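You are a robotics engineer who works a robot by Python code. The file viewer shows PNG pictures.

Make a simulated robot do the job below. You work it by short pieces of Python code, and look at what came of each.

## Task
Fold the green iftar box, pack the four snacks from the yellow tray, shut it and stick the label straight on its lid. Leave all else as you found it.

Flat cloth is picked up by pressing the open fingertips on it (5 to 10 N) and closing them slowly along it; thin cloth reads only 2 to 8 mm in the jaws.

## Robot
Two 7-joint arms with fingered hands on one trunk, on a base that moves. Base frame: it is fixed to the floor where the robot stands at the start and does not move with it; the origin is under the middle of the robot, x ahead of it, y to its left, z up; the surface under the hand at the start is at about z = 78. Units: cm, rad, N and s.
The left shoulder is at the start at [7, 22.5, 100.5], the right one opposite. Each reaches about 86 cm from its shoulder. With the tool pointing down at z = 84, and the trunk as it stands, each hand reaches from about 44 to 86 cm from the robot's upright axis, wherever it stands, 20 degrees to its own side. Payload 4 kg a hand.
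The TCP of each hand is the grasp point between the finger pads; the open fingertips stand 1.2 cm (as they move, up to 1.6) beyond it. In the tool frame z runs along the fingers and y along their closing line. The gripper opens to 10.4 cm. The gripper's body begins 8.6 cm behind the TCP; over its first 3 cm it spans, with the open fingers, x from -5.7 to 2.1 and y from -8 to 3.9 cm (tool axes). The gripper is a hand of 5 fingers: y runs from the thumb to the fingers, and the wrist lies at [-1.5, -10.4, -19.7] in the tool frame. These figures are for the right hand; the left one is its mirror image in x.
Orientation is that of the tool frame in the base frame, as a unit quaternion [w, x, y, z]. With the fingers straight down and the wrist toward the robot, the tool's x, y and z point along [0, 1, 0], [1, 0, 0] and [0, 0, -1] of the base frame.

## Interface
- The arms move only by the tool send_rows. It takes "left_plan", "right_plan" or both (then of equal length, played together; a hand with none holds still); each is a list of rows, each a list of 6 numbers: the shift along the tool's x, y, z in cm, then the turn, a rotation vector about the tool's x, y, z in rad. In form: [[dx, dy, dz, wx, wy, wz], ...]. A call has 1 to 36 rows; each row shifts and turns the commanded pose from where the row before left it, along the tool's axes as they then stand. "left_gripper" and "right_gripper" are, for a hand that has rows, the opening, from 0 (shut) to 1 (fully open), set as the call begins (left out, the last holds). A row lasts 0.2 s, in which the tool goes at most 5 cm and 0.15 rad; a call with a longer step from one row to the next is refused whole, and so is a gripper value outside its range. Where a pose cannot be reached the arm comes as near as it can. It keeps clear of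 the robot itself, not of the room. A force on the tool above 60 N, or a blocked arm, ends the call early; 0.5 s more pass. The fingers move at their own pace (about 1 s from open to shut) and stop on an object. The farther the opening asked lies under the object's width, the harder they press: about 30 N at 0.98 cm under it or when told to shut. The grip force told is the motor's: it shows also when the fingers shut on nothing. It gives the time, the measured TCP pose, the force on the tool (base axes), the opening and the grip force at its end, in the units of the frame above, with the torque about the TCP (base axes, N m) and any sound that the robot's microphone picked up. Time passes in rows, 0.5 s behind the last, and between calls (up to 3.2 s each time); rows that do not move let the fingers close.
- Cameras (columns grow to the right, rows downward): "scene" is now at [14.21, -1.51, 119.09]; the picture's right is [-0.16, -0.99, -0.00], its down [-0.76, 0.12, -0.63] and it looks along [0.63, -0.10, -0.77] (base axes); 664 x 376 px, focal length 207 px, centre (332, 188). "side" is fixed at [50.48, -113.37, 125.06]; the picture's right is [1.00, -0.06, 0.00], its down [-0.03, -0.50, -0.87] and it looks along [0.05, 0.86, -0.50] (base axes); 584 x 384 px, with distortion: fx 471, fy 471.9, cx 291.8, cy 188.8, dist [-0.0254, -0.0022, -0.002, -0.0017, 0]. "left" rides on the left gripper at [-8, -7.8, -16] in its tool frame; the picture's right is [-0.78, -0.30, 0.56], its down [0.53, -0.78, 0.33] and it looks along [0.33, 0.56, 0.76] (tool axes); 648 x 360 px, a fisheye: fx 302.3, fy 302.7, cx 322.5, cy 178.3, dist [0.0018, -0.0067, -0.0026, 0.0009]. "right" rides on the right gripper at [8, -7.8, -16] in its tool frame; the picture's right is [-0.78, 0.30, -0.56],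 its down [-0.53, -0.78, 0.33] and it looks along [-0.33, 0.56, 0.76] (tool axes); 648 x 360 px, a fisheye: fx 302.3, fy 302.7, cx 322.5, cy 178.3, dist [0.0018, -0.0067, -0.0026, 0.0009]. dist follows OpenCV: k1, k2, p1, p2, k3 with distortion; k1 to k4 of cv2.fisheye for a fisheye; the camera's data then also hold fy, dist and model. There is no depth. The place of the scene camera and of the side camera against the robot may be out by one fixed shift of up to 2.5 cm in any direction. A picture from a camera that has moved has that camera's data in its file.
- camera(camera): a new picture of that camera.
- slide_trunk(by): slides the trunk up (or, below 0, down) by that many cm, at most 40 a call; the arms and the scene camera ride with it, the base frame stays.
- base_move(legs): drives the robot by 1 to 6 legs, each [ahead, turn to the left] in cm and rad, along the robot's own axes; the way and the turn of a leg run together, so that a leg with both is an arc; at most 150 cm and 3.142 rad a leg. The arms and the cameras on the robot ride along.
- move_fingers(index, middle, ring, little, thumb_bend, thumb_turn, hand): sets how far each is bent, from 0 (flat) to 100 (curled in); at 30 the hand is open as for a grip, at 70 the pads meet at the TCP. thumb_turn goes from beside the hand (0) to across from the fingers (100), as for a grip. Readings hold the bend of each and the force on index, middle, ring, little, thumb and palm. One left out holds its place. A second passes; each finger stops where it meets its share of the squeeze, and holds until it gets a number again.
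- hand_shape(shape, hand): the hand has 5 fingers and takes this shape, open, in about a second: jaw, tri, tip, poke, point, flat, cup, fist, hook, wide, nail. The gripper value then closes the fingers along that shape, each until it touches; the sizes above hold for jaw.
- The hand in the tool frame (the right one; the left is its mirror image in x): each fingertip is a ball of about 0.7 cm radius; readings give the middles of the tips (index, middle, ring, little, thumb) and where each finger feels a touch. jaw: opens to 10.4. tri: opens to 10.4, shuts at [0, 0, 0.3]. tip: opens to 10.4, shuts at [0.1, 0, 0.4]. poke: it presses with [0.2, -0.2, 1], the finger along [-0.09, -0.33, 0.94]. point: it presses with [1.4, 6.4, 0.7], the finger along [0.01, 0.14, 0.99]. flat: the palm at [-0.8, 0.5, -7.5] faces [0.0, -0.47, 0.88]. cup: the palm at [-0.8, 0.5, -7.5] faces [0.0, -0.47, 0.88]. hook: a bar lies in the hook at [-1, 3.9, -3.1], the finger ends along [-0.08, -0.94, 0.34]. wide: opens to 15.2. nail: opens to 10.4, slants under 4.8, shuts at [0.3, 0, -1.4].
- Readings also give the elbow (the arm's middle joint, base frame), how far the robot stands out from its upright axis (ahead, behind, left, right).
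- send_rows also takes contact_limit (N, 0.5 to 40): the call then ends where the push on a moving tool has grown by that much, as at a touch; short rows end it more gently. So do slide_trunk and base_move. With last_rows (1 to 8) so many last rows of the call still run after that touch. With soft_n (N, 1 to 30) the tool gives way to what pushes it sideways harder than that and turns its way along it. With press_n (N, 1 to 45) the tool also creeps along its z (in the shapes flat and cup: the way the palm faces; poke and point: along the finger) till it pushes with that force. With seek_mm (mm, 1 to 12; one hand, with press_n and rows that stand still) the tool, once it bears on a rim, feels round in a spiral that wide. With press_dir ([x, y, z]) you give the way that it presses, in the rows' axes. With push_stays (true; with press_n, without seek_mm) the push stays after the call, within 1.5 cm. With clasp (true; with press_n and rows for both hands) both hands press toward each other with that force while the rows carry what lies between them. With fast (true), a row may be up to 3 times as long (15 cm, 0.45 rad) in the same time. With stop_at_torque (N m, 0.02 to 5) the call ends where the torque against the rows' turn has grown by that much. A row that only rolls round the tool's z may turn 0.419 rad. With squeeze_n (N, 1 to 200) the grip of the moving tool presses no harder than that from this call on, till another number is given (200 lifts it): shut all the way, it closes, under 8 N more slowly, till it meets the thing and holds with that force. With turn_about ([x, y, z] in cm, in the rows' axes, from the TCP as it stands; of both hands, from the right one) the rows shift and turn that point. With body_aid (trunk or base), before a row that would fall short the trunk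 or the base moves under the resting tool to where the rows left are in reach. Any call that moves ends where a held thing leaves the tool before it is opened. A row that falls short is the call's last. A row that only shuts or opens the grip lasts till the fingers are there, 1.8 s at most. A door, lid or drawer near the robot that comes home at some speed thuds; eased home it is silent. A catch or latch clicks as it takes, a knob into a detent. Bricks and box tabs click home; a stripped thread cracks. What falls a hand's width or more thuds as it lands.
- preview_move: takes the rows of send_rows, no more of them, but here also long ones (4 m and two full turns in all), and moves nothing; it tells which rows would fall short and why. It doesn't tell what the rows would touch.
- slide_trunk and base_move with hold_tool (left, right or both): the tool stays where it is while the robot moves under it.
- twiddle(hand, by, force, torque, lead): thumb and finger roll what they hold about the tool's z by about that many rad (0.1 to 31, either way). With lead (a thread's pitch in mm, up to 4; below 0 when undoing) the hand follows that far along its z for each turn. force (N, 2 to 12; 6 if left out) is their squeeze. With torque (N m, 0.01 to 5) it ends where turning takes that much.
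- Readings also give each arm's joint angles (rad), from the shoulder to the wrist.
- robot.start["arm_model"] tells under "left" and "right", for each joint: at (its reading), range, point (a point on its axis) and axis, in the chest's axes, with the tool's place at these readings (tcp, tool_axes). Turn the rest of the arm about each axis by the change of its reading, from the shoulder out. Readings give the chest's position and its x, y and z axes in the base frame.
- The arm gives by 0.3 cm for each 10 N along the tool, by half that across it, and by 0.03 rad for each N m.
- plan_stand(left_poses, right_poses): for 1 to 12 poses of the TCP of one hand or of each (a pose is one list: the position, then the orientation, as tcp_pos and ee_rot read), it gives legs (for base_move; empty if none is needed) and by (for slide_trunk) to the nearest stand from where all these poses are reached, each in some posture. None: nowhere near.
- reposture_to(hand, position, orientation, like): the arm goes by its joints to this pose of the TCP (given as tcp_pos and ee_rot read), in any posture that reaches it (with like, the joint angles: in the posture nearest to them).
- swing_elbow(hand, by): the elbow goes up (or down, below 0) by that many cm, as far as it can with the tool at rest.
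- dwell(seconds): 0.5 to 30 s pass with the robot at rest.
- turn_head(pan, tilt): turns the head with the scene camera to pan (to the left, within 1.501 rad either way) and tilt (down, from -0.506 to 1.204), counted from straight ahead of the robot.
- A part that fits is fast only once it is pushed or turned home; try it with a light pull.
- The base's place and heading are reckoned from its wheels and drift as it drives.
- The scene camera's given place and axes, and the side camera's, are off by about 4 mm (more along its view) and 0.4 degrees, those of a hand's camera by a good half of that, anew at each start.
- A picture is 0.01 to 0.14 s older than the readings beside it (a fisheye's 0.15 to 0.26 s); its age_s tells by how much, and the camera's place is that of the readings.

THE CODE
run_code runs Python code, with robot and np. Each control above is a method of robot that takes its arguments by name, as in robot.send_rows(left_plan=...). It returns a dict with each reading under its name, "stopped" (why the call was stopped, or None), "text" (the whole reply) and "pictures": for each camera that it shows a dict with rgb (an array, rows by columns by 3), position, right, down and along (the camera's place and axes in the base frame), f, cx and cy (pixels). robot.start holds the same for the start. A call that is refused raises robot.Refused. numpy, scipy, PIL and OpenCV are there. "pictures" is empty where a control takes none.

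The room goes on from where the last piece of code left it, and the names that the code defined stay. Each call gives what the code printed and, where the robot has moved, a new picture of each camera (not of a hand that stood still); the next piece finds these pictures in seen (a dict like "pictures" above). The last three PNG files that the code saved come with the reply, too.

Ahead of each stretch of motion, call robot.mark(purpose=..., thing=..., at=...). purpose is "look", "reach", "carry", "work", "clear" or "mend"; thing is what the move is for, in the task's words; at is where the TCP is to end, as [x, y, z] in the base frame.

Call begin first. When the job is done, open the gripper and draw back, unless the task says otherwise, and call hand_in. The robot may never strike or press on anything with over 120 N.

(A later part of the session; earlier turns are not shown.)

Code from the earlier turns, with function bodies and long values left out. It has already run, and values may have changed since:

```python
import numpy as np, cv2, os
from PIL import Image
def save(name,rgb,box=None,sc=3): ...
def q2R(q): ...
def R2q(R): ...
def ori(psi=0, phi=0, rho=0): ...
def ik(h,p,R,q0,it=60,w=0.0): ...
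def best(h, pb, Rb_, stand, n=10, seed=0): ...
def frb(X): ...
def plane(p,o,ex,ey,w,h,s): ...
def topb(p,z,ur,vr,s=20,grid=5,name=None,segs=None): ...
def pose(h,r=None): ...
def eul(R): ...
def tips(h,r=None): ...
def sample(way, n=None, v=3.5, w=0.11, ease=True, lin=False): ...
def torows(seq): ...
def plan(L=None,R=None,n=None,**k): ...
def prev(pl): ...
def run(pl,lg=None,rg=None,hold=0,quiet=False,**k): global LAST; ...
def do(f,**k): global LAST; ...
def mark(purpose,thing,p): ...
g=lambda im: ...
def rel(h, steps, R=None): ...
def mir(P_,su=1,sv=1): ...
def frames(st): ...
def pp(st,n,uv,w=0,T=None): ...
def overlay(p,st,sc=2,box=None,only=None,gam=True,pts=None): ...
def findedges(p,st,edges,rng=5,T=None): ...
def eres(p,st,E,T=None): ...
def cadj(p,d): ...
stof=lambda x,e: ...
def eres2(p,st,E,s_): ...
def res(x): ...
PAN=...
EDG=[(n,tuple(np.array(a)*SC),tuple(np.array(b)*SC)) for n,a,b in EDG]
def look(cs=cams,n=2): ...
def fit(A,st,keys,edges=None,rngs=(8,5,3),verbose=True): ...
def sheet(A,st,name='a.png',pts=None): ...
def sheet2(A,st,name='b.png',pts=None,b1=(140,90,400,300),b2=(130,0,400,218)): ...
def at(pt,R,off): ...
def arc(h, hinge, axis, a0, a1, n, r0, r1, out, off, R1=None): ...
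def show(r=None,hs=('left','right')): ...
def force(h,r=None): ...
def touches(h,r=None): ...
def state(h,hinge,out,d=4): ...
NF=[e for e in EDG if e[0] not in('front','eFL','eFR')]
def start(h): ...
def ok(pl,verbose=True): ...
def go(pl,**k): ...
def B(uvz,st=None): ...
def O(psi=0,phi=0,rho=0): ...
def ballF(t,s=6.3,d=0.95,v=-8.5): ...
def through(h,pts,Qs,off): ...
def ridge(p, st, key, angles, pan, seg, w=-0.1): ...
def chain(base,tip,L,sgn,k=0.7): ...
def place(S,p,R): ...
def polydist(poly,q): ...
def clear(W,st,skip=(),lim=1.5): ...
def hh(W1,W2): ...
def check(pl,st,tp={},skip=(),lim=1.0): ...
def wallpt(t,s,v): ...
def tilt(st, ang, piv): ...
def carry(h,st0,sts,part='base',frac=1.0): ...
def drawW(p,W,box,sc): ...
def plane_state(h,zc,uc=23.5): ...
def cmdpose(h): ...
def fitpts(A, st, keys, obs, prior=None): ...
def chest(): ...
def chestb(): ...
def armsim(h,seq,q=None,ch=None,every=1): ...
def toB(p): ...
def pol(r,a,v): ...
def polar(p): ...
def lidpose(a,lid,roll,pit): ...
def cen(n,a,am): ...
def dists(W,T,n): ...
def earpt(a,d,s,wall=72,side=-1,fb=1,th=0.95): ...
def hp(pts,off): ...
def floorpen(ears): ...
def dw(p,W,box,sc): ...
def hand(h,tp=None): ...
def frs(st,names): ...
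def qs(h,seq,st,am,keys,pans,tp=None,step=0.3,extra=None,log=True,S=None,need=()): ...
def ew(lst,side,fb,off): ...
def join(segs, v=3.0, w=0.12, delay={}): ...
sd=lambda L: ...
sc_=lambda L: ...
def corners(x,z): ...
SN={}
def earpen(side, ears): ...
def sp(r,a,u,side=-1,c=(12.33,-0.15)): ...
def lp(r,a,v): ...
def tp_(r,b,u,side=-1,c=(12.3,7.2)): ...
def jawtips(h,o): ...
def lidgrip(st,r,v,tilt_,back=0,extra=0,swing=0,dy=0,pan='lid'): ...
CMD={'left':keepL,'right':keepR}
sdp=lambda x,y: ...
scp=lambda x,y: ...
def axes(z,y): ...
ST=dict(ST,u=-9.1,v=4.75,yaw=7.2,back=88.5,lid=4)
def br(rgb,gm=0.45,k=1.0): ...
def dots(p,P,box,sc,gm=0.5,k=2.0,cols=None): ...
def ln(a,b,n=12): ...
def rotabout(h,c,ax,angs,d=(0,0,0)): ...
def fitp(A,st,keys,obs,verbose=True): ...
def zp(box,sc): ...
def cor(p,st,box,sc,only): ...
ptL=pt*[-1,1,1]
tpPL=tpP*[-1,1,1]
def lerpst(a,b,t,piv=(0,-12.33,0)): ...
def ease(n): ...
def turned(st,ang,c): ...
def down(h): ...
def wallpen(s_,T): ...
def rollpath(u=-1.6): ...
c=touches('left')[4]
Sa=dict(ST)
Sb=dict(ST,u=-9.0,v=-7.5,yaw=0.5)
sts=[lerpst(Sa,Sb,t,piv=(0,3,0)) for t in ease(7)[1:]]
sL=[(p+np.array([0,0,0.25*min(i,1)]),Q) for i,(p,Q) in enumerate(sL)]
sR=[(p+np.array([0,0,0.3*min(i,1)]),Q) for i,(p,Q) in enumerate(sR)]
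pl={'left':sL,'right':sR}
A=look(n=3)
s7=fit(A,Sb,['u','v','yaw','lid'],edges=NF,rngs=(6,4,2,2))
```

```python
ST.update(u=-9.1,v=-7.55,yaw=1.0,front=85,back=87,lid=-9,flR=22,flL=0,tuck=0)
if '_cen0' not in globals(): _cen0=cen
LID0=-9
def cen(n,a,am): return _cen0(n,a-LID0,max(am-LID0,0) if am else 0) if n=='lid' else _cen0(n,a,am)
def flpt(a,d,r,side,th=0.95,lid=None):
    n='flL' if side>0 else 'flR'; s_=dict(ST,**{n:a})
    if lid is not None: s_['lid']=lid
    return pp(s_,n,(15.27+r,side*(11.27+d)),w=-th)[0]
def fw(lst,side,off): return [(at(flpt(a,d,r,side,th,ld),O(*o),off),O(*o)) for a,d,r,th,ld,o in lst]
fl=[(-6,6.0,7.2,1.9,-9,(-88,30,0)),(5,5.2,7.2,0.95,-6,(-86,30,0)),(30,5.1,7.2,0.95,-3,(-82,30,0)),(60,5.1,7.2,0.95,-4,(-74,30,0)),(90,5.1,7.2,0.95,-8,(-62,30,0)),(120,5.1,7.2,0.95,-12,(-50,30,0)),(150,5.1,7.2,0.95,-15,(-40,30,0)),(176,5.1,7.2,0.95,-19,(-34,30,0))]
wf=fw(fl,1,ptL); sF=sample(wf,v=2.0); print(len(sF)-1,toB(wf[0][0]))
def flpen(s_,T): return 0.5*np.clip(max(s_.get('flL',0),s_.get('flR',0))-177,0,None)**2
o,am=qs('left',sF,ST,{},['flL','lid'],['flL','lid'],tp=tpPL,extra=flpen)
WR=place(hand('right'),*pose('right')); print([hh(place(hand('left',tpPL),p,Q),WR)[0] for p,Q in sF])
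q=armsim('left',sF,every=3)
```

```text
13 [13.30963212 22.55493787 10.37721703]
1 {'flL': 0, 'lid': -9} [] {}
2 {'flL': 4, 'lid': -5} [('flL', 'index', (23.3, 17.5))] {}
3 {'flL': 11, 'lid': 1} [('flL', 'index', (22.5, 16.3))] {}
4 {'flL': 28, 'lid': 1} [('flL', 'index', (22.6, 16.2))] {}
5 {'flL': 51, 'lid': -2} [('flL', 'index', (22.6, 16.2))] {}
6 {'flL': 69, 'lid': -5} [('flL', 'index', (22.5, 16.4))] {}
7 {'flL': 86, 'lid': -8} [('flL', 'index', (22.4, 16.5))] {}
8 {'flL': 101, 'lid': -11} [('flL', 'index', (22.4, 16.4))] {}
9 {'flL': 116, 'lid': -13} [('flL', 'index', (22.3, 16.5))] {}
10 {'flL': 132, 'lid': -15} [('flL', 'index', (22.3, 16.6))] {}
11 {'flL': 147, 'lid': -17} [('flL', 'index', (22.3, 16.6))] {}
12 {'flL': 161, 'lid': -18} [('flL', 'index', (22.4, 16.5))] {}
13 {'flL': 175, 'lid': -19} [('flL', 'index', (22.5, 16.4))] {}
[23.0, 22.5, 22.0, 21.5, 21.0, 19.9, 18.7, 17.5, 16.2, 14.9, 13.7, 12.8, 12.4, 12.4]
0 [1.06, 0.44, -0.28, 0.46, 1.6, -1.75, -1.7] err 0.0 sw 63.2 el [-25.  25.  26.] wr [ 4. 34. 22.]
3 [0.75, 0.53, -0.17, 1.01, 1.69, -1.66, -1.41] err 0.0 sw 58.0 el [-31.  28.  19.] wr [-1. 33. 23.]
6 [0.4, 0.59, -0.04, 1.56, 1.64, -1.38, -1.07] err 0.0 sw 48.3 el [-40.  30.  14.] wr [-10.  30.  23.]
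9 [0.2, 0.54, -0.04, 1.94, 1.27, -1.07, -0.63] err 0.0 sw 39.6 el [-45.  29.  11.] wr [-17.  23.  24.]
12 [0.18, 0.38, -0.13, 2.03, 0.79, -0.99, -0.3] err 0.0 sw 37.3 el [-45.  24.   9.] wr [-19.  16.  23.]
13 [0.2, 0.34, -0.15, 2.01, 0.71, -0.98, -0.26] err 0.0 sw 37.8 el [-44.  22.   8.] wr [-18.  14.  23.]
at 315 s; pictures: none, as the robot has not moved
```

```python
pL,QL=pose('left'); c0=start('left')
hov=hp([(7.5,21.3,13.8,-78,28,0)],ptL)[0]
w=[(pL+[0,0,0.2],QL),(pL+[0,0.2,4.5],QL),(pL+[0,1.5,8.2],O(-88,0,0)),(B((1.5,19,10.5)),O(-83,14,0)),hov]
sL=[c0]+[w[0]]*2+sample(w,v=3.2)
pR,QR=start('right'); sR=[(pR,QR)]+[(pR+np.array([0,0,-z]),QR) for z in (0.25,0.5)]; sR+=[sR[-1]]*(len(sL)-len(sR))
pl={'left':sL,'right':sR}
check({'left':sL},ST,tp={'left':jawtips('left',0.35)},lim=1.0,skip=('base','table'))
mark('reach',"lid's left flap",hov[0])
r=go(pl,lg=0.35)
keep=CMD['left']; r=do('hand_shape',shape='point',hand='left'); CMD['left']=keep; show()
A=look(n=3)
s7=fit(A,ST,['u','v','yaw','lid'],edges=NF,rngs=(4,2,2))
sheet(A,s7); print(toB(tips('left')[0]))
```

```text
1 {'l': {'inL': (1.0, 'index')}} 
2 {'l': {'inL': (1.0, 'index')}} 
3 {'l': {'inL': (1.0, 'index')}} 
4 {'l': {'inL': (1.0, 'index')}} 
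5 {'l': {'inL': (0.8, 'index')}} 
t: 318.3
left p [-2.03 19.68 10.51] eul [-77.4  27.8  -0. ] F [-1.1  0.2  0.2] w 3.49 ff [0.1, 0.0, 0.0, 0.0, 0.0, 0.0] q [0.65, 0.59, -0.05, 1.09, 1.65, -1.67, -1.38] el [-34.  30.  18.]
   tips [[-2.01, 17.17, 11.17], [-0.44, 17.55, 11.3], [1.16, 18.2, 11.68], [2.47, 18.69, 12.87], [-2.55, 21.75, 8.96]] touch {}
right p [ -7.89 -18.15   1.91] eul [100.8  -8.8  -0.6] F [-3.2 -2.2 12.4] w 10.43 ff [0.0, 13.3, 0.0, 0.0, 0.1, 0.0] q [1.43, 0.52, -1.84, 1.46, 1.91, -0.91, -1.01] el [-24. -48.  34.]
   tips [[-9.49, -12.6, 0.68], [-7.82, -12.29, 0.59], [-6.37, -11.91, 1.08], [-4.8, -11.52, 2.9], [-6.9, -23.99, 2.64]] touch {1: [-8.38, -12.24, -0.22]}
t: 319.9
left p [-2.03 19.65 10.52] eul [-77.4  27.8  -0. ] F [-0.4 -0.1 -0.4] w 0.02 ff [0.0, 0.0, 0.0, 0.1, 0.0, 0.0] q [0.65, 0.59, -0.05, 1.09, 1.65, -1.67, -1.38] el [-34.  30.  18.]
   tips [[-2.15, 13.88, 13.54], [-1.82, 22.88, 14.71], [-0.38, 23.62, 15.09], [0.84, 24.2, 15.56], [-3.46, 17.64, 14.48]] touch {}
right p [ -7.88 -18.19   1.88] eul [100.8  -9.   -0.5] F [-2.5 -1.4 12.1] w 10.37 ff [0.0, 12.7, 0.1, 0.0, 0.1, 0.1] q [1.43, 0.52, -1.84, 1.45, 1.91, -0.91, -1.01] el [-24. -48.  34.]
   tips [[-9.49, -12.65, 0.64], [-7.81, -12.33, 0.55], [-6.36, -11.95, 1.03], [-4.79, -11.56, 2.85], [-6.89, -24.02, 2.62]] touch {1: [-8.28, -12.27, -0.16]}
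{'u': -8.79, 'v': -7.75, 'yaw': 1.28, 'lid': -7.72} {'left': (13, 0.7), 'right': (12, 0.65), 'side': (17, 0.93), 'scene': (17, 0.49)}
[ 7.3212282  21.30435067 13.53813197]
at 320 s; pictures: scene, right, left, side, a.png
```

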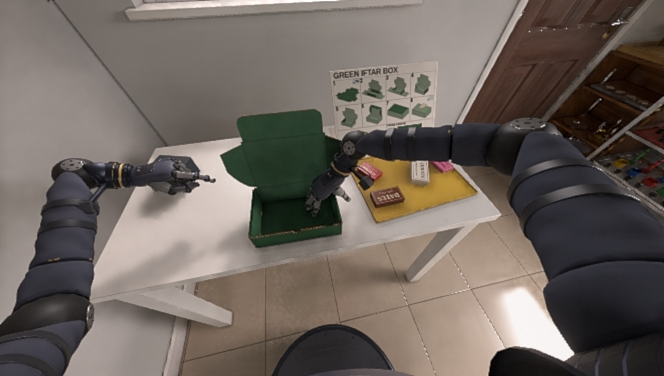

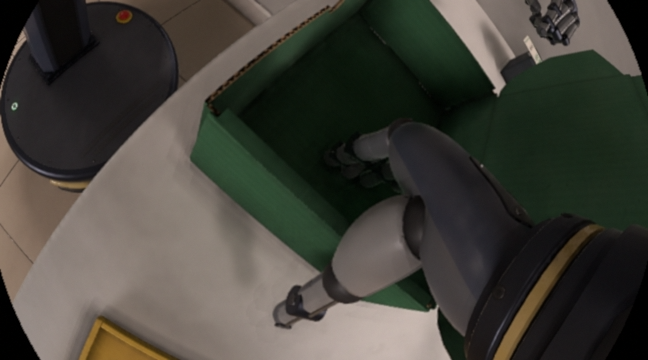

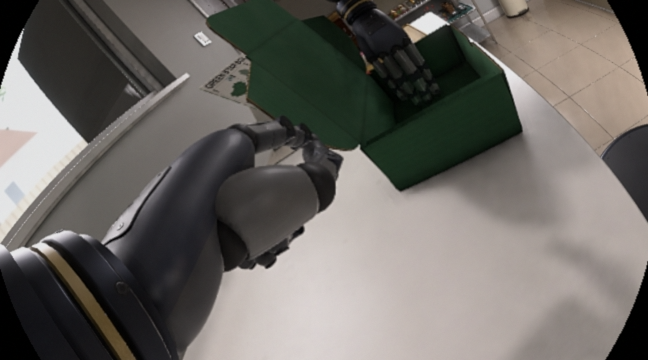

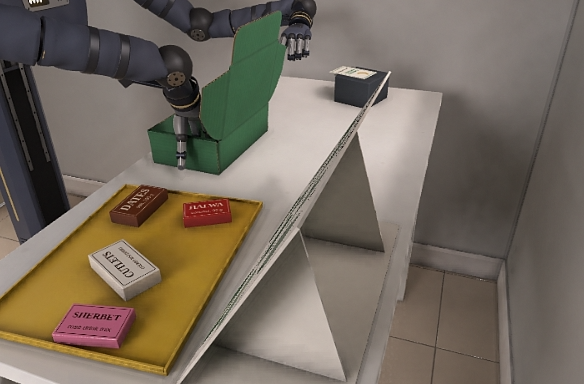

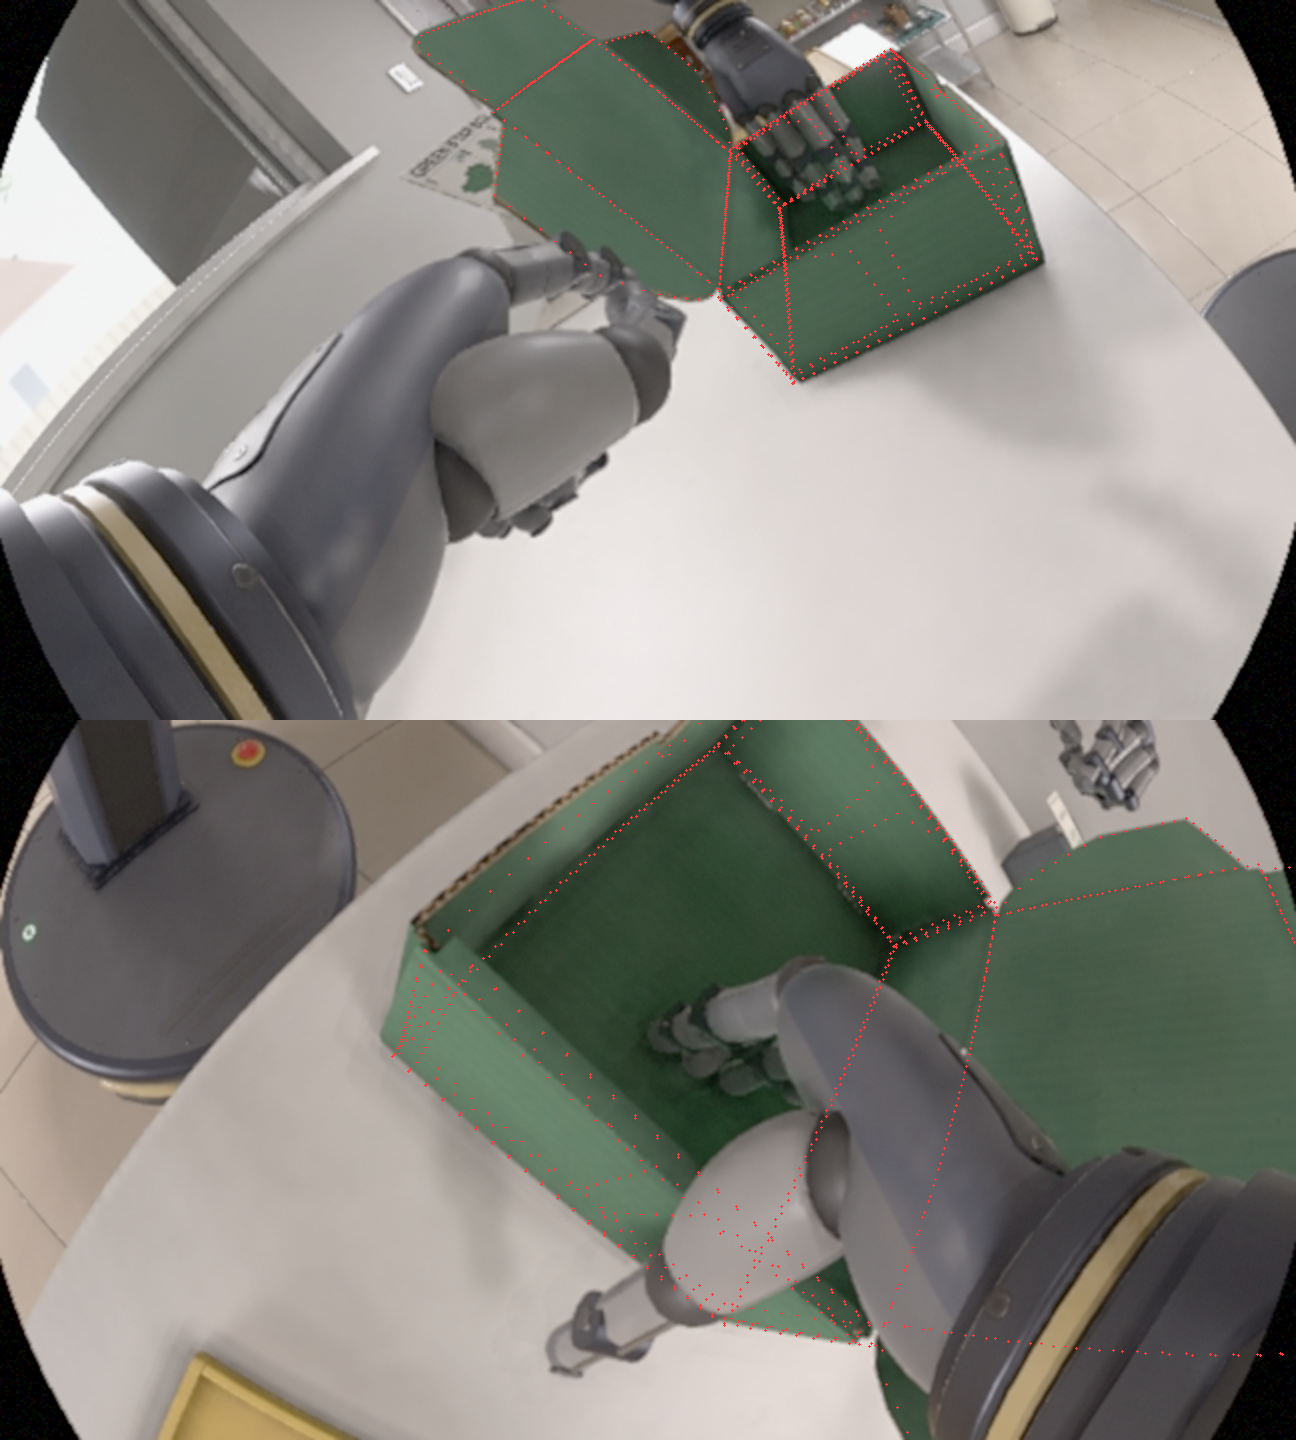

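```python
ST.update(u=-8.9,v=-7.7,yaw=1.1,lid=-8.3); LID0=-8.3
fl=[(-3,8.3,7.0,1.5,-8.3,(-79,29,0)),(-3,5.9,7.2,1.6,-8.3,(-79,30,0)),(6,5.1,7.2,0.95,-5,(-79,30,0)),(30,5.0,7.2,0.95,-1,(-78,30,0)),(60,5.0,7.2,0.95,-3,(-72,30,0)),(90,5.0,7.2,0.95,-8,(-62,30,0))]
sF=sample([start('left')]+fw(fl,1,ptL),v=2.0)
o,am=qs('left',sF,ST,{},['flL','lid'],['flL','lid'],tp=tpPL,extra=flpen)
mark('work',"lid's left flap",sF[-1][0])
r=go({'left':sF}); show(hs=['right'])
A=look(n=3)
s7=fit(A,dict(ST,flL=90),['u','v','yaw','lid','flL'],edges=NF,rngs=(6,4,2,2))
sheet(A,s7); sheet2(A,s7,b1=(190,90,420,300),b2=(130,0,340,200))
```

```text
1 {'flL': 0, 'lid': -8} [] {}
2 {'flL': 0, 'lid': -8} [] {}
3 {'flL': 0, 'lid': -8} [] {}
4 {'flL': 0, 'lid': -8} [] {}
5 {'flL': 0, 'lid': -8} [] {}
6 {'flL': 9, 'lid': -1} [('flL', 'index', (23.6, 17.7))] {}
7 {'flL': 26, 'lid': 2} [('flL', 'index', (22.5, 16.2))] {}
8 {'flL': 48, 'lid': -1} [('flL', 'index', (22.5, 16.2))] {}
9 {'flL': 65, 'lid': -4} [('flL', 'index', (22.5, 16.2))] {}
10 {'flL': 78, 'lid': -6} [('flL', 'index', (22.5, 16.3))] {}
11 {'flL': 89, 'lid': -8} [('flL', 'index', (22.5, 16.3))] {}
t: 322.6
left p [-5.8   9.96 11.68] eul [-60.9  30.   -0.1] F [ 0.9  3.2 -0.5] w 0.02 ff [2.2, 0.0, 0.0, 0.0, 0.0, 0.0] q [0.29, 0.5, 0.04, 1.74, 1.47, -1.3, -0.91] el [-42.  27.  12.]
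   tips [[-4.44, 4.37, 15.03], [-6.72, 13.41, 16.28], [-5.55, 14.62, 16.54], [-4.56, 15.41, 17.05], [-6.68, 8.1, 15.46]] touch {0: [-4.49, 3.51, 14.81]}
t: 322.6
right p [ -7.87 -18.17   1.89] eul [100.8  -9.   -0.5] F [-4.7 -2.9 12.4] w 10.38 ff [0.1, 13.2, 0.1, 0.0, 0.0, 0.0] q [1.43, 0.52, -1.84, 1.45, 1.91, -0.91, -1.01] el [-24. -48.  34.]
   tips [[-9.47, -12.63, 0.65], [-7.8, -12.32, 0.56], [-6.35, -11.93, 1.04], [-4.78, -11.54, 2.86], [-6.88, -24.01, 2.63]] touch {1: [-8.17, -12.2, -0.18]}
{'u': -10.05, 'v': -8.02, 'yaw': 1.48, 'lid': -7.87, 'flL': 93.73} {'left': (8, 0.95), 'right': (8, 1.11), 'side': (13, 0.63), 'scene': (23, 0.51)}
at 323 s; pictures: scene, left, side, a.png, b.png
```

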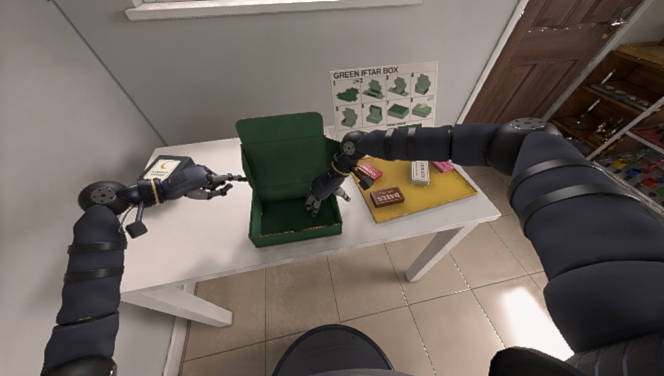

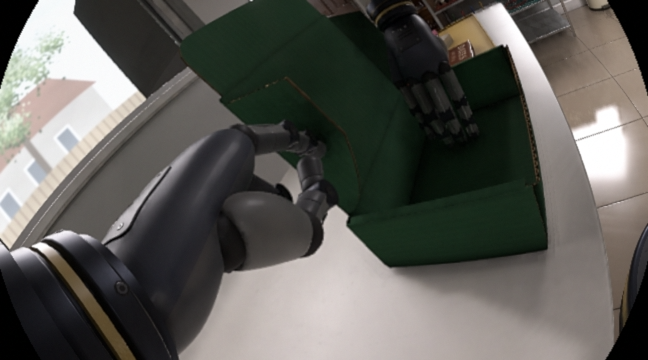

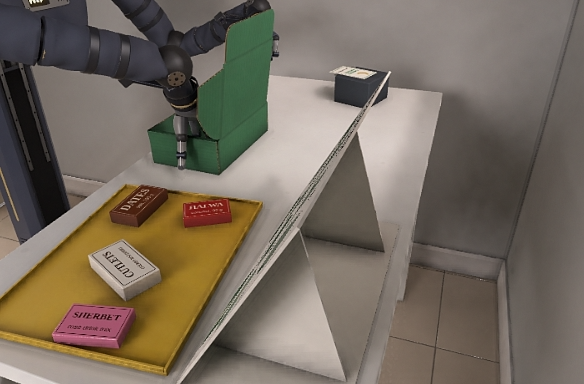

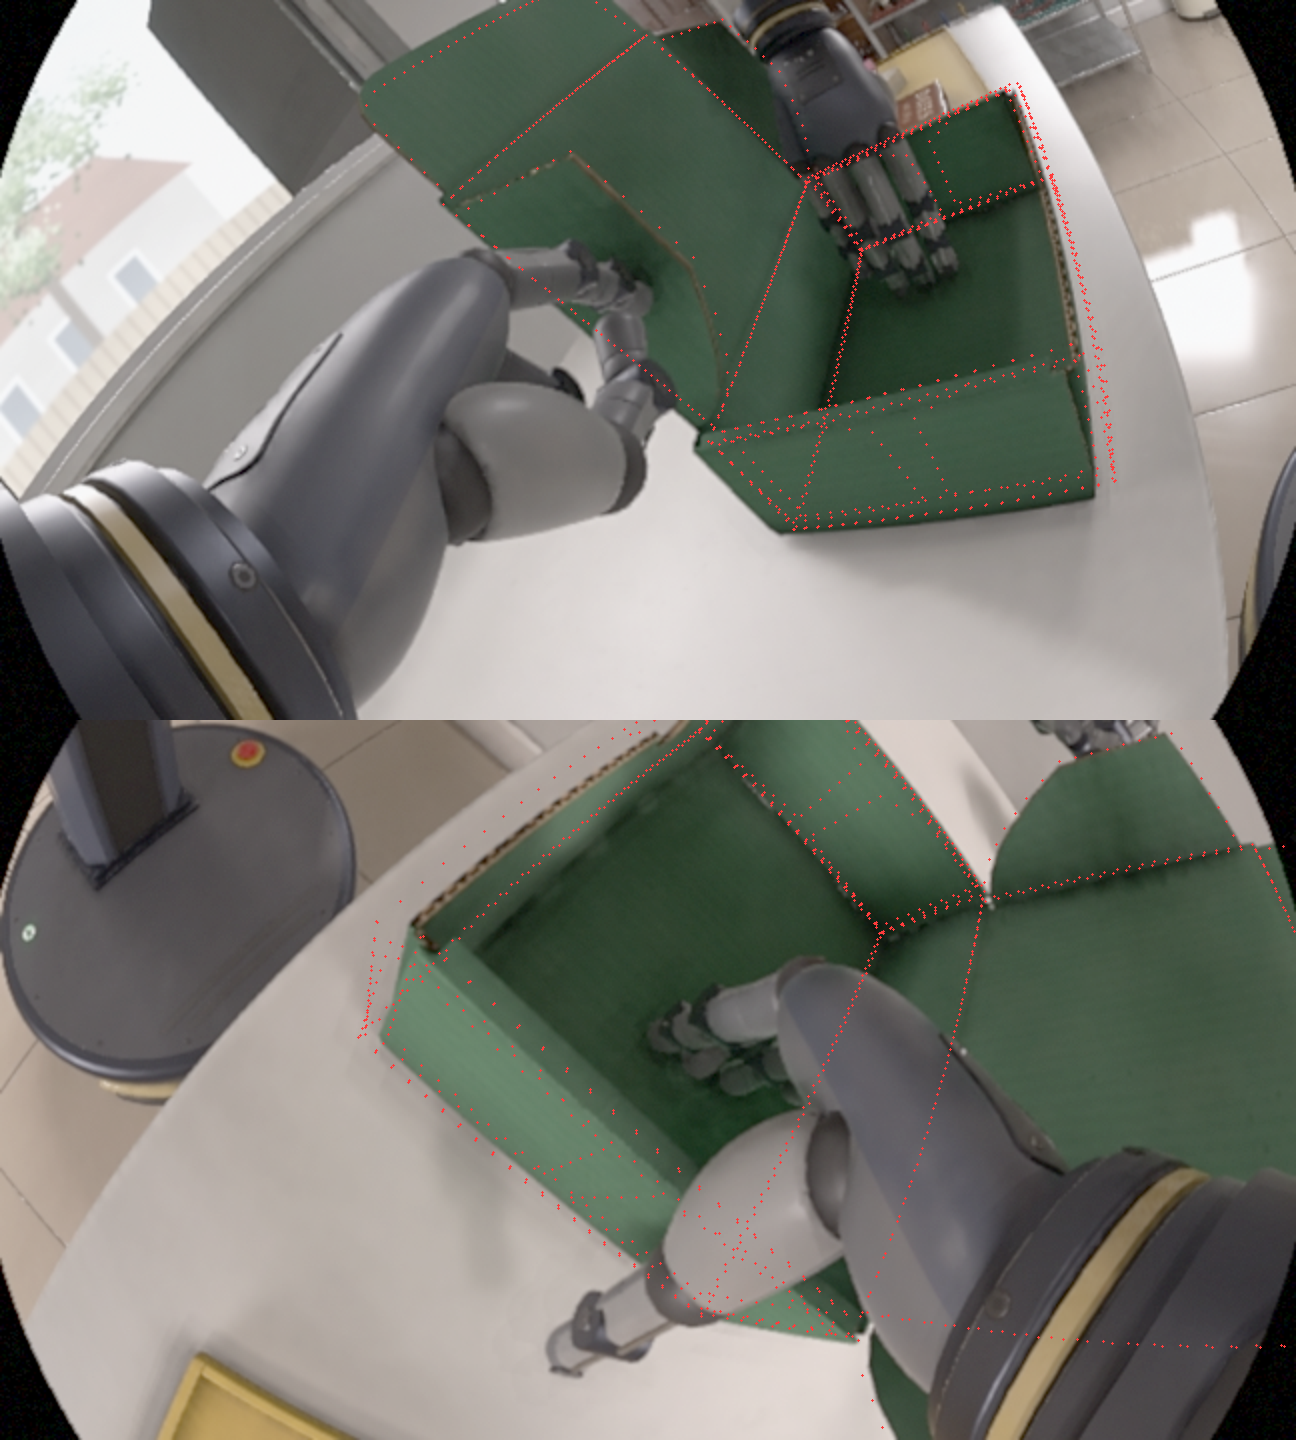

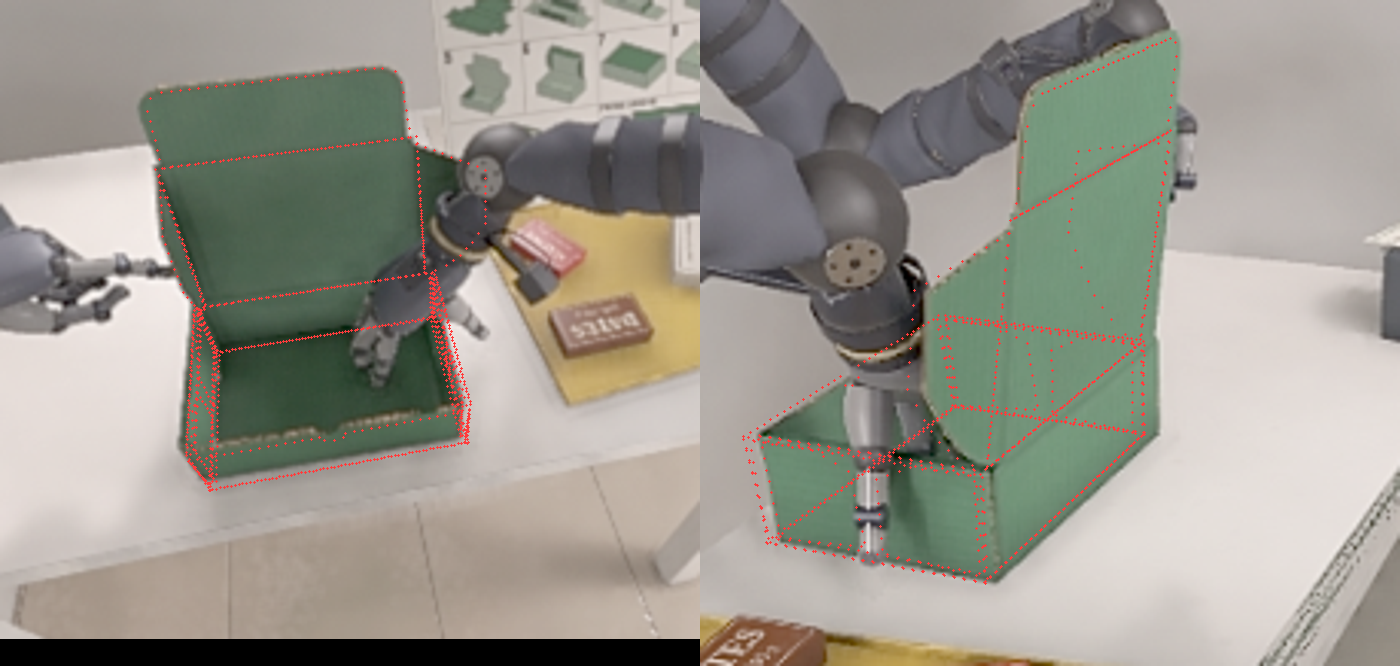

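```python
fl=[(120,5.1,7.2,0.95,-11,(-50,30,0)),(150,5.1,7.2,0.95,-15,(-40,30,0)),(176,5.1,7.2,0.95,-20,(-34,30,0))]
sF2=sample([start('left')]+fw(fl,1,ptL),v=2.0)
r=go({'left':sF2},hold=2); show(hs=['right'])
A=look(n=3)
s7=fit(A,dict(ST,flL=170,lid=-19),['back','lid'],edges=[e for e in NF if e[0]!='flL'],rngs=(8,4,2,2))
sheet(A,s7); sheet2(A,s7,b1=(190,90,420,300),b2=(130,0,340,200))
q=(touches('left')[0]-frames(s7)['lid'][1])@frames(s7)['lid'][0]; print(q)
```

```text
t: 324.8
left p [-2.99  2.61 10.91] eul [-33.1  30.5   0.1] F [-1.2  0.9  0.9] w 9.6 ff [2.0, 0.0, 0.0, 0.1, 0.0, 0.0] q [0.18, 0.25, -0.09, 2.0, 0.7, -1.02, -0.35] el [-44.  20.   7.]
   tips [[0.77, -1.46, 14.28], [-5.46, 5.25, 15.48], [-4.99, 6.87, 15.74], [-4.48, 8.03, 16.26], [-2.94, 0.57, 14.7]] touch {0: [1.58, -1.74, 14.01]}
t: 324.8
right p [ -7.91 -18.36   1.97] eul [100.4  -8.9  -0.7] F [ 0.3 -1.7 12.5] w 10.39 ff [0.0, 12.5, 0.0, 0.1, 0.1, 0.0] q [1.43, 0.52, -1.84, 1.45, 1.91, -0.9, -1.0] el [-24. -48.  34.]
   tips [[-9.48, -12.8, 0.73], [-7.8, -12.42, 0.6], [-6.35, -12.13, 1.13], [-4.79, -11.75, 2.96], [-6.96, -24.2, 2.71]] touch {1: [-8.27, -12.17, -0.15]}
{'back': 80.98, 'lid': -9.84} {'left': (1, 0.62), 'right': (3, 0.49), 'side': (6, 0.58), 'scene': (16, 0.83)}
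[22.31467409  5.7537095   0.73583616]
at 325 s; pictures: scene, left, side, a.png, b.png
```

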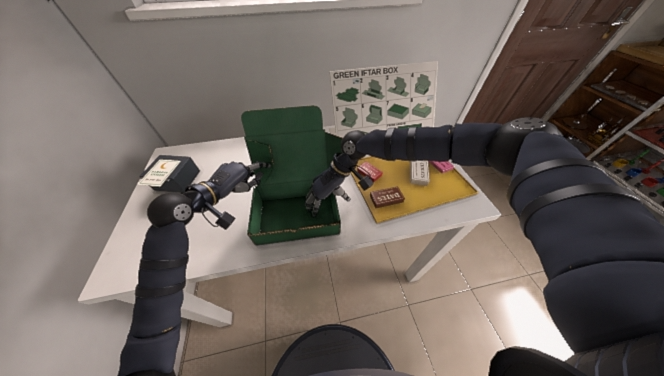

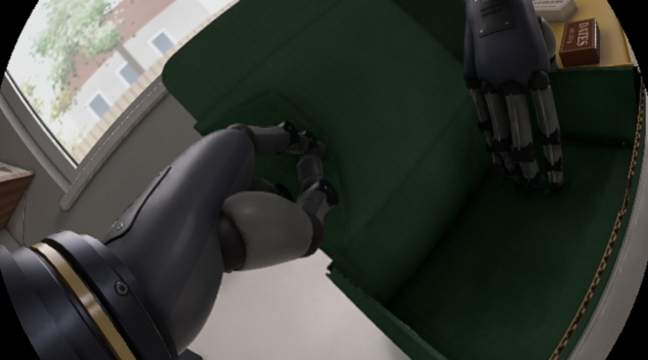

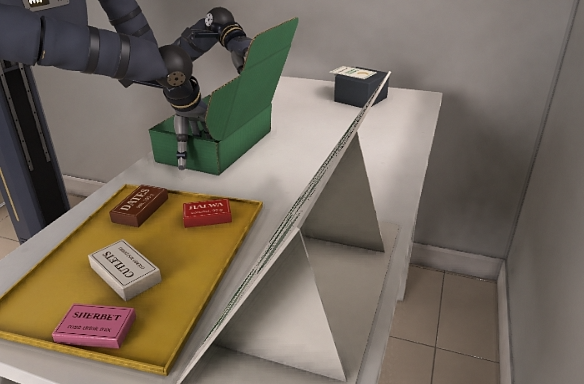

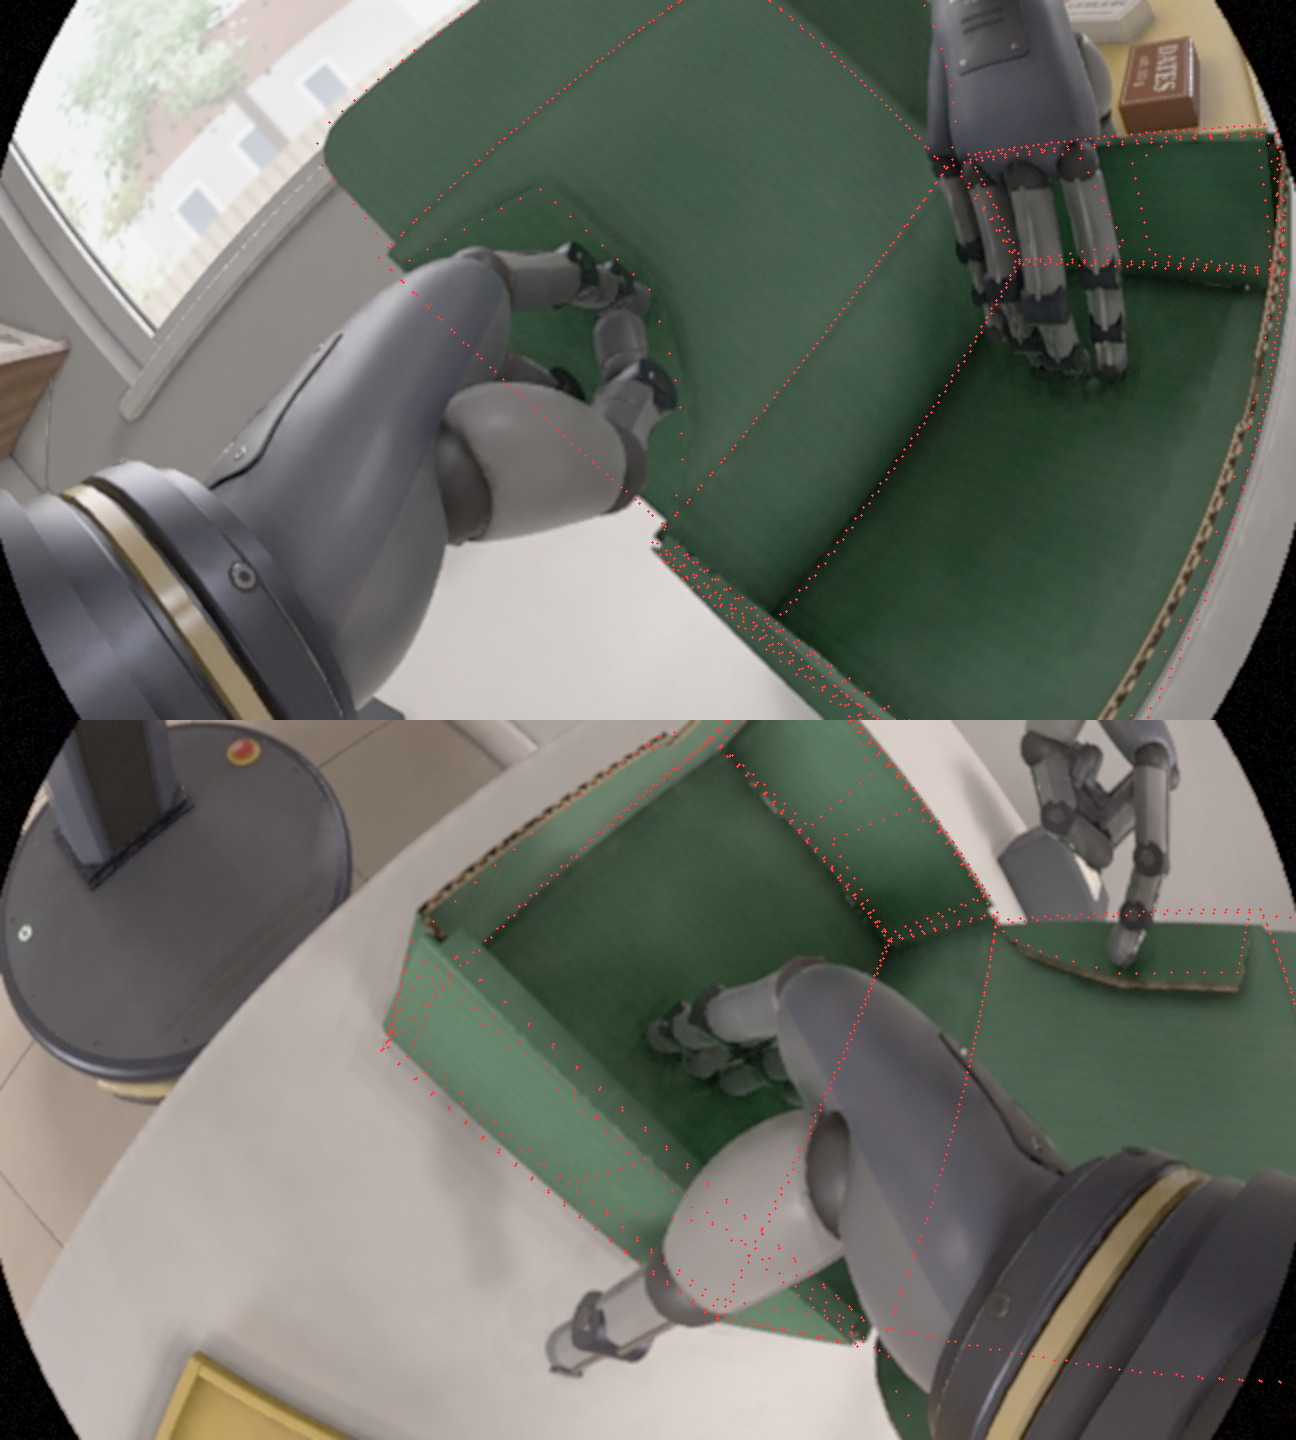

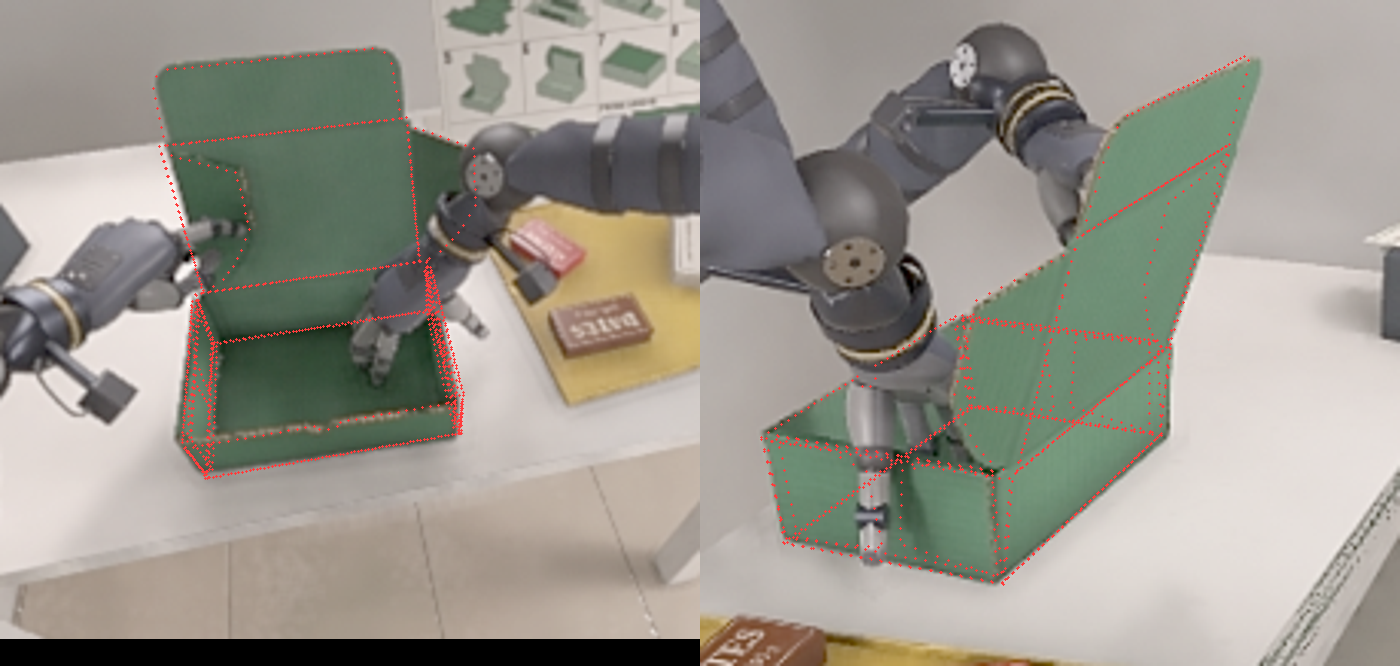

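```python
a=zp((0,0),2); c=zp((130,0),700/210)
obs=[('right','flL',(27.7,17.54,-.11),a(1241,270)),('right','flL',(21.94,17.56,-.11),a(1122,266)),('right','back',(15.27,11.3),a(997,203)),('right','outR',(-7.96,-12.33,-.22),a(384,308)),('right','outR',(7.96,-12.33,-.22),a(856,624)),
('left','flL',(27.7,17.54,-.11),a(543,183)),('left','lid',(30.63,11.27),a(387,255)),('left','outL',(7.96,19.66,-.22),a(652,547)),('left','base',(7.85,-11.45),a(1018,275)),
('side','outR',(-7.96,-12.33,-.22),c(83,542)),('side','outR',(7.96,-12.33,-.22),c(298,583)),('side','back',(7.96,12.2,-.22),c(469,436)),('side','flR',(27.7,-17.54),c(266,316))]
s7=fitp(A,dict(ST,flL=170,lid=-17,back=85),['u','v','yaw','back','lid','flL','flR'],obs)
q=(touches('left')[0]-frames(s7)['lid'][1])@frames(s7)['lid'][0]; print(q)
save('a.png',br(A['right']['rgb'],0.5,1.8),(480,70,648,170),7)
```

```text
{'u': -8.65, 'v': -7.46, 'yaw': -1.55, 'back': 86.38, 'lid': -16.65, 'flL': 174.88, 'flR': 14.99} res [[-0.8, -0.5], [-0.1, -0.1], [1.0, 0.2], [0.6, 3.2], [-73.4, -10.4], [2.2, 2.7], [0.5, -1.1], [-0.7, 0.9], [1.5, -2.9], [0.8, -0.1], [-0.2, 1.4], [1.3, 1.2], [1.0, -2.2]]
[22.27652557  5.99227162  0.73085176]
at 325 s; pictures: a.png
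```

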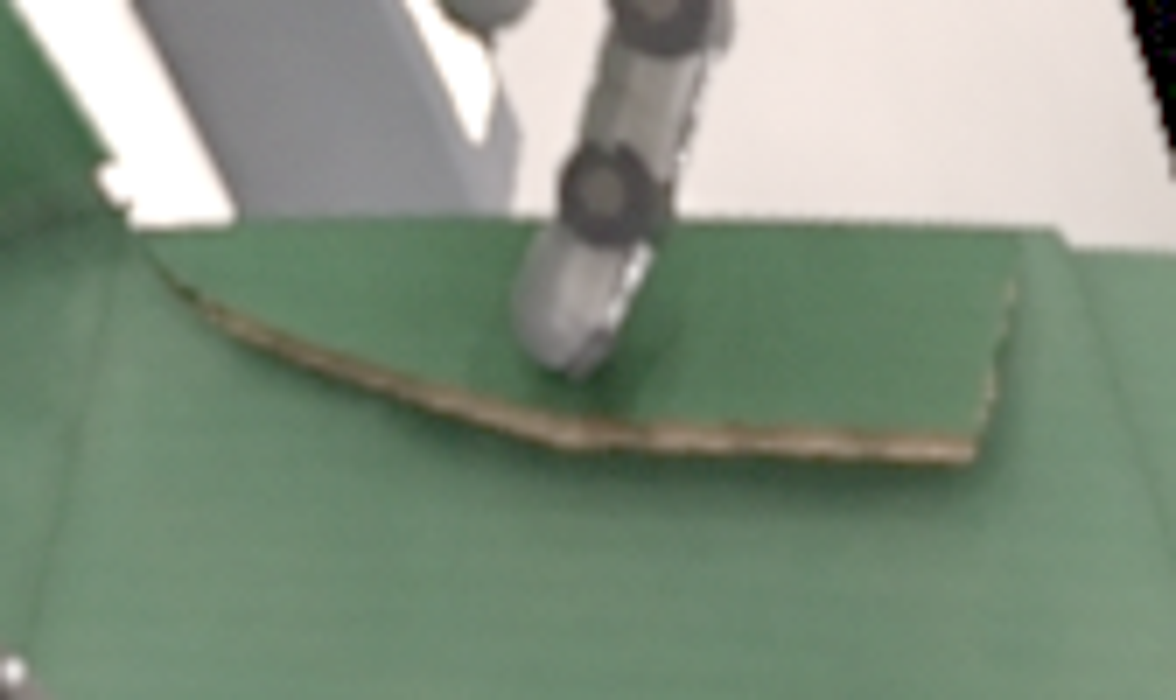

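```python
ST.update(u=-8.7,v=-7.55,yaw=-1.3,back=86.5,lid=-9,flL=87,flR=18)
def W_(psi,phi=0,rho=0): return ori(psi,phi,rho)
def grasp(n,psi,z,xo=-0.5):
    s=SN[n]; R=W_(psi); return (np.array([s[0],s[1],z])-R@np.array([xo,0,0]),R)
def up(pq,dz,d=(0,0)): return (pq[0]+np.array([d[0],d[1],dz]),pq[1])
wl=fw([(150,5.1,7.2,1.0,-15,(-40,30,0)),(115,5.2,7.2,1.0,-12,(-52,30,0)),(80,5.6,7.0,1.6,-9,(-62,30,0))],1,ptL)+hp([(1.5,15.5,12.5,-68,28,0),(-1,15,10.5,-70,25,0)],ptL)
gC=grasp('cutlets',68,1.95)
pR,QR=pose('right')
wr=[(pR+[0,0,1.5],QR),(pR+[-0.6,-0.8,8.3],W_(97,-6)),(np.array([-8.5,-29,12]),W_(90,0)),(np.array([-3,-45,11]),W_(75,0)),up(gC,6.5)]
pl=join({'left':wl,'right':wr},v={'left':2.6,'right':4.0},delay={'right':4})
prev(pl)
check(pl,[dict(ST,flL=175)]*4+[ST]*30,tp={'left':tpPL,'right':jawtips('right',0.9)},lim=1.2,skip=('base','table'))
q=armsim('right',pl['right']+[gC],every=4)
```

```text
17 rows; every row is in reach
left fingertips at the last pose, as now bent (base frame): [[43.7, -0.5, 88.7], [47.0, 7.8, 90.9], [48.6, 8.1, 91.2], [49.8, 8.1, 91.7], [43.9, 3.5, 89.7]]
right fingertips at the last pose, as now bent (base frame): [[32.2, -54.4, 87.5], [33.5, -55.7, 87.4], [34.5, -56.8, 87.8], [35.4, -58.1, 89.7], [23.9, -62.9, 87.8]]
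1 {'l': {'lid': (0.7, 'index'), 'flL': (0.3, 'index')}, 'r': {'eBR': (0.9, 'thumb'), 'outR': (-0.1, 'thumb'), 'topR': (-0.1, 'thumb'), 'inR': (0.6, 'thumb')}} 
2 {'r': {'eBR': (0.9, 'thumb'), 'outR': (-0.1, 'thumb'), 'topR': (-0.1, 'thumb'), 'inR': (0.6, 'thumb')}} 
3 {'r': {'eBR': (0.9, 'thumb'), 'outR': (-0.1, 'thumb'), 'topR': (-0.1, 'thumb'), 'inR': (0.6, 'thumb')}} 
4 {'r': {'eBR': (0.9, 'thumb'), 'outR': (-0.1, 'thumb'), 'topR': (-0.1, 'thumb'), 'inR': (0.6, 'thumb')}} 
5 {'l': {'flL': (0.5, 'index')}, 'r': {'outR': (1.1, 'thumb'), 'topR': (1.1, 'thumb')}} 
0 [1.41, 0.52, -1.85, 1.45, 1.9, -0.89, -1.01] err 0.0 sw 50.6 el [-23. -48.  33.] wr [ -5. -25.  22.]
4 [1.41, 0.52, -1.85, 1.45, 1.9, -0.89, -1.01] err 0.0 sw 50.6 el [-23. -48.  33.] wr [ -5. -25.  22.]
8 [1.56, 0.69, -1.77, 1.62, 2.0, -0.97, -0.91] err 0.0 sw 47.1 el [-26. -53.  38.] wr [ -6. -30.  32.]
12 [1.51, 1.04, -1.71, 1.51, 2.15, -1.06, -1.17] err 0.0 sw 49.5 el [-34. -61.  37.] wr [ -6. -49.  31.]
16 [1.43, 0.97, -1.67, 0.99, 2.27, -1.17, -1.4] err 0.0 sw 58.2 el [-33. -59.  36.] wr [ -2. -61.  29.]
18 [1.28, 0.84, -1.64, 0.71, 2.35, -1.16, -1.59] err 0.0 sw 61.4 el [-30. -56.  32.] wr [ -1. -62.  22.]
at 325 s; pictures: scene, side
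```

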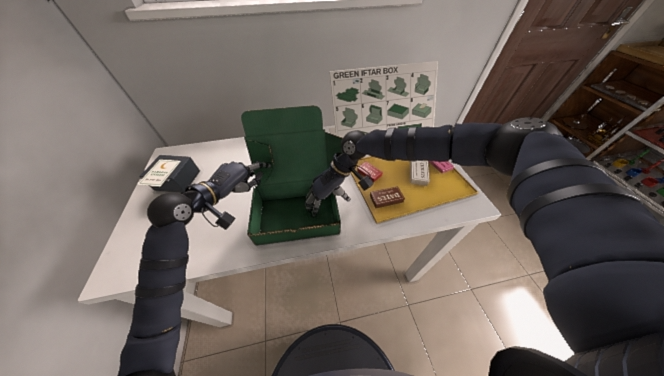

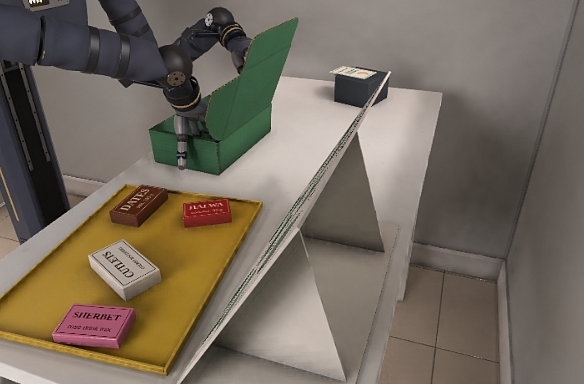

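```python
mark('reach','cutlets',gC[0])
r=go(pl)
A=look(n=4)
def snrect(s,z=None):
    c,sn=np.cos(np.radians(s[2])),np.sin(np.radians(s[2])); return np.array([[s[0]+c*a*s[3]/2-sn*b*s[4]/2,s[1]+sn*a*s[3]/2+c*b*s[4]/2,s[5] if z is None else z] for a,b in ((-1,-1),(1,-1),(1,1),(-1,1))])
def snpts(s):
    Q=snrect(s); return np.vstack([np.linspace(Q[i],Q[(i+1)%4],10) for i in range(4)]+[snrect(s,s[6])])
Image.fromarray(dots(A['right'],[snpts(s) for s in SN.values()],(0,0,648,360),2,0.8,1.1)).save('a.png')
s7=fit(A,ST,['u','v','yaw','lid','flL'],edges=NF,rngs=(4,2,2))
Image.fromarray(overlay(A['left'],s7)).save('b.png'); sheet2(A,s7,name='c.png',b1=(190,90,420,300),b2=(130,0,340,200))
```

```text
t: 329.3
left p [-10.13  13.17   7.39] eul [-71.3  24.8  -0.1] F [-0.2 -0.4 -0.4] w 9.6 ff [0.0, 0.0, 0.1, 0.1, 0.0, 0.0] q [0.23, 0.61, 0.02, 1.66, 1.6, -1.42, -1.11] el [-44.  30.  13.]
   tips [[-9.66, 7.34, 10.0], [-10.27, 16.32, 12.29], [-8.89, 17.27, 12.59], [-7.76, 17.82, 13.13], [-11.23, 11.18, 11.05]] touch {}
right p [  1.32 -51.95   9.48] eul [68.5 -1.2 -0.4] F [0.6 0.2 0.1] w 10.36 ff [0.0, 0.1, 0.0, 0.0, 0.0, 0.0] q [1.44, 0.92, -1.66, 0.88, 2.26, -1.2, -1.42] el [-31. -58.  35.]
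   tips [[2.96, -46.3, 9.02], [4.57, -46.86, 8.93], [5.95, -47.43, 9.42], [7.4, -48.16, 11.24], [-0.97, -57.46, 9.41]] touch {}
{'u': -9.21, 'v': -7.99, 'yaw': 1.62, 'lid': -10.63, 'flL': 91.18} {'left': (6, 1.1), 'right': (0, None), 'side': (10, 0.74), 'scene': (35, 0.47)}
at 329 s; pictures: scene, right, left, side, a.png, b.png, c.png
```

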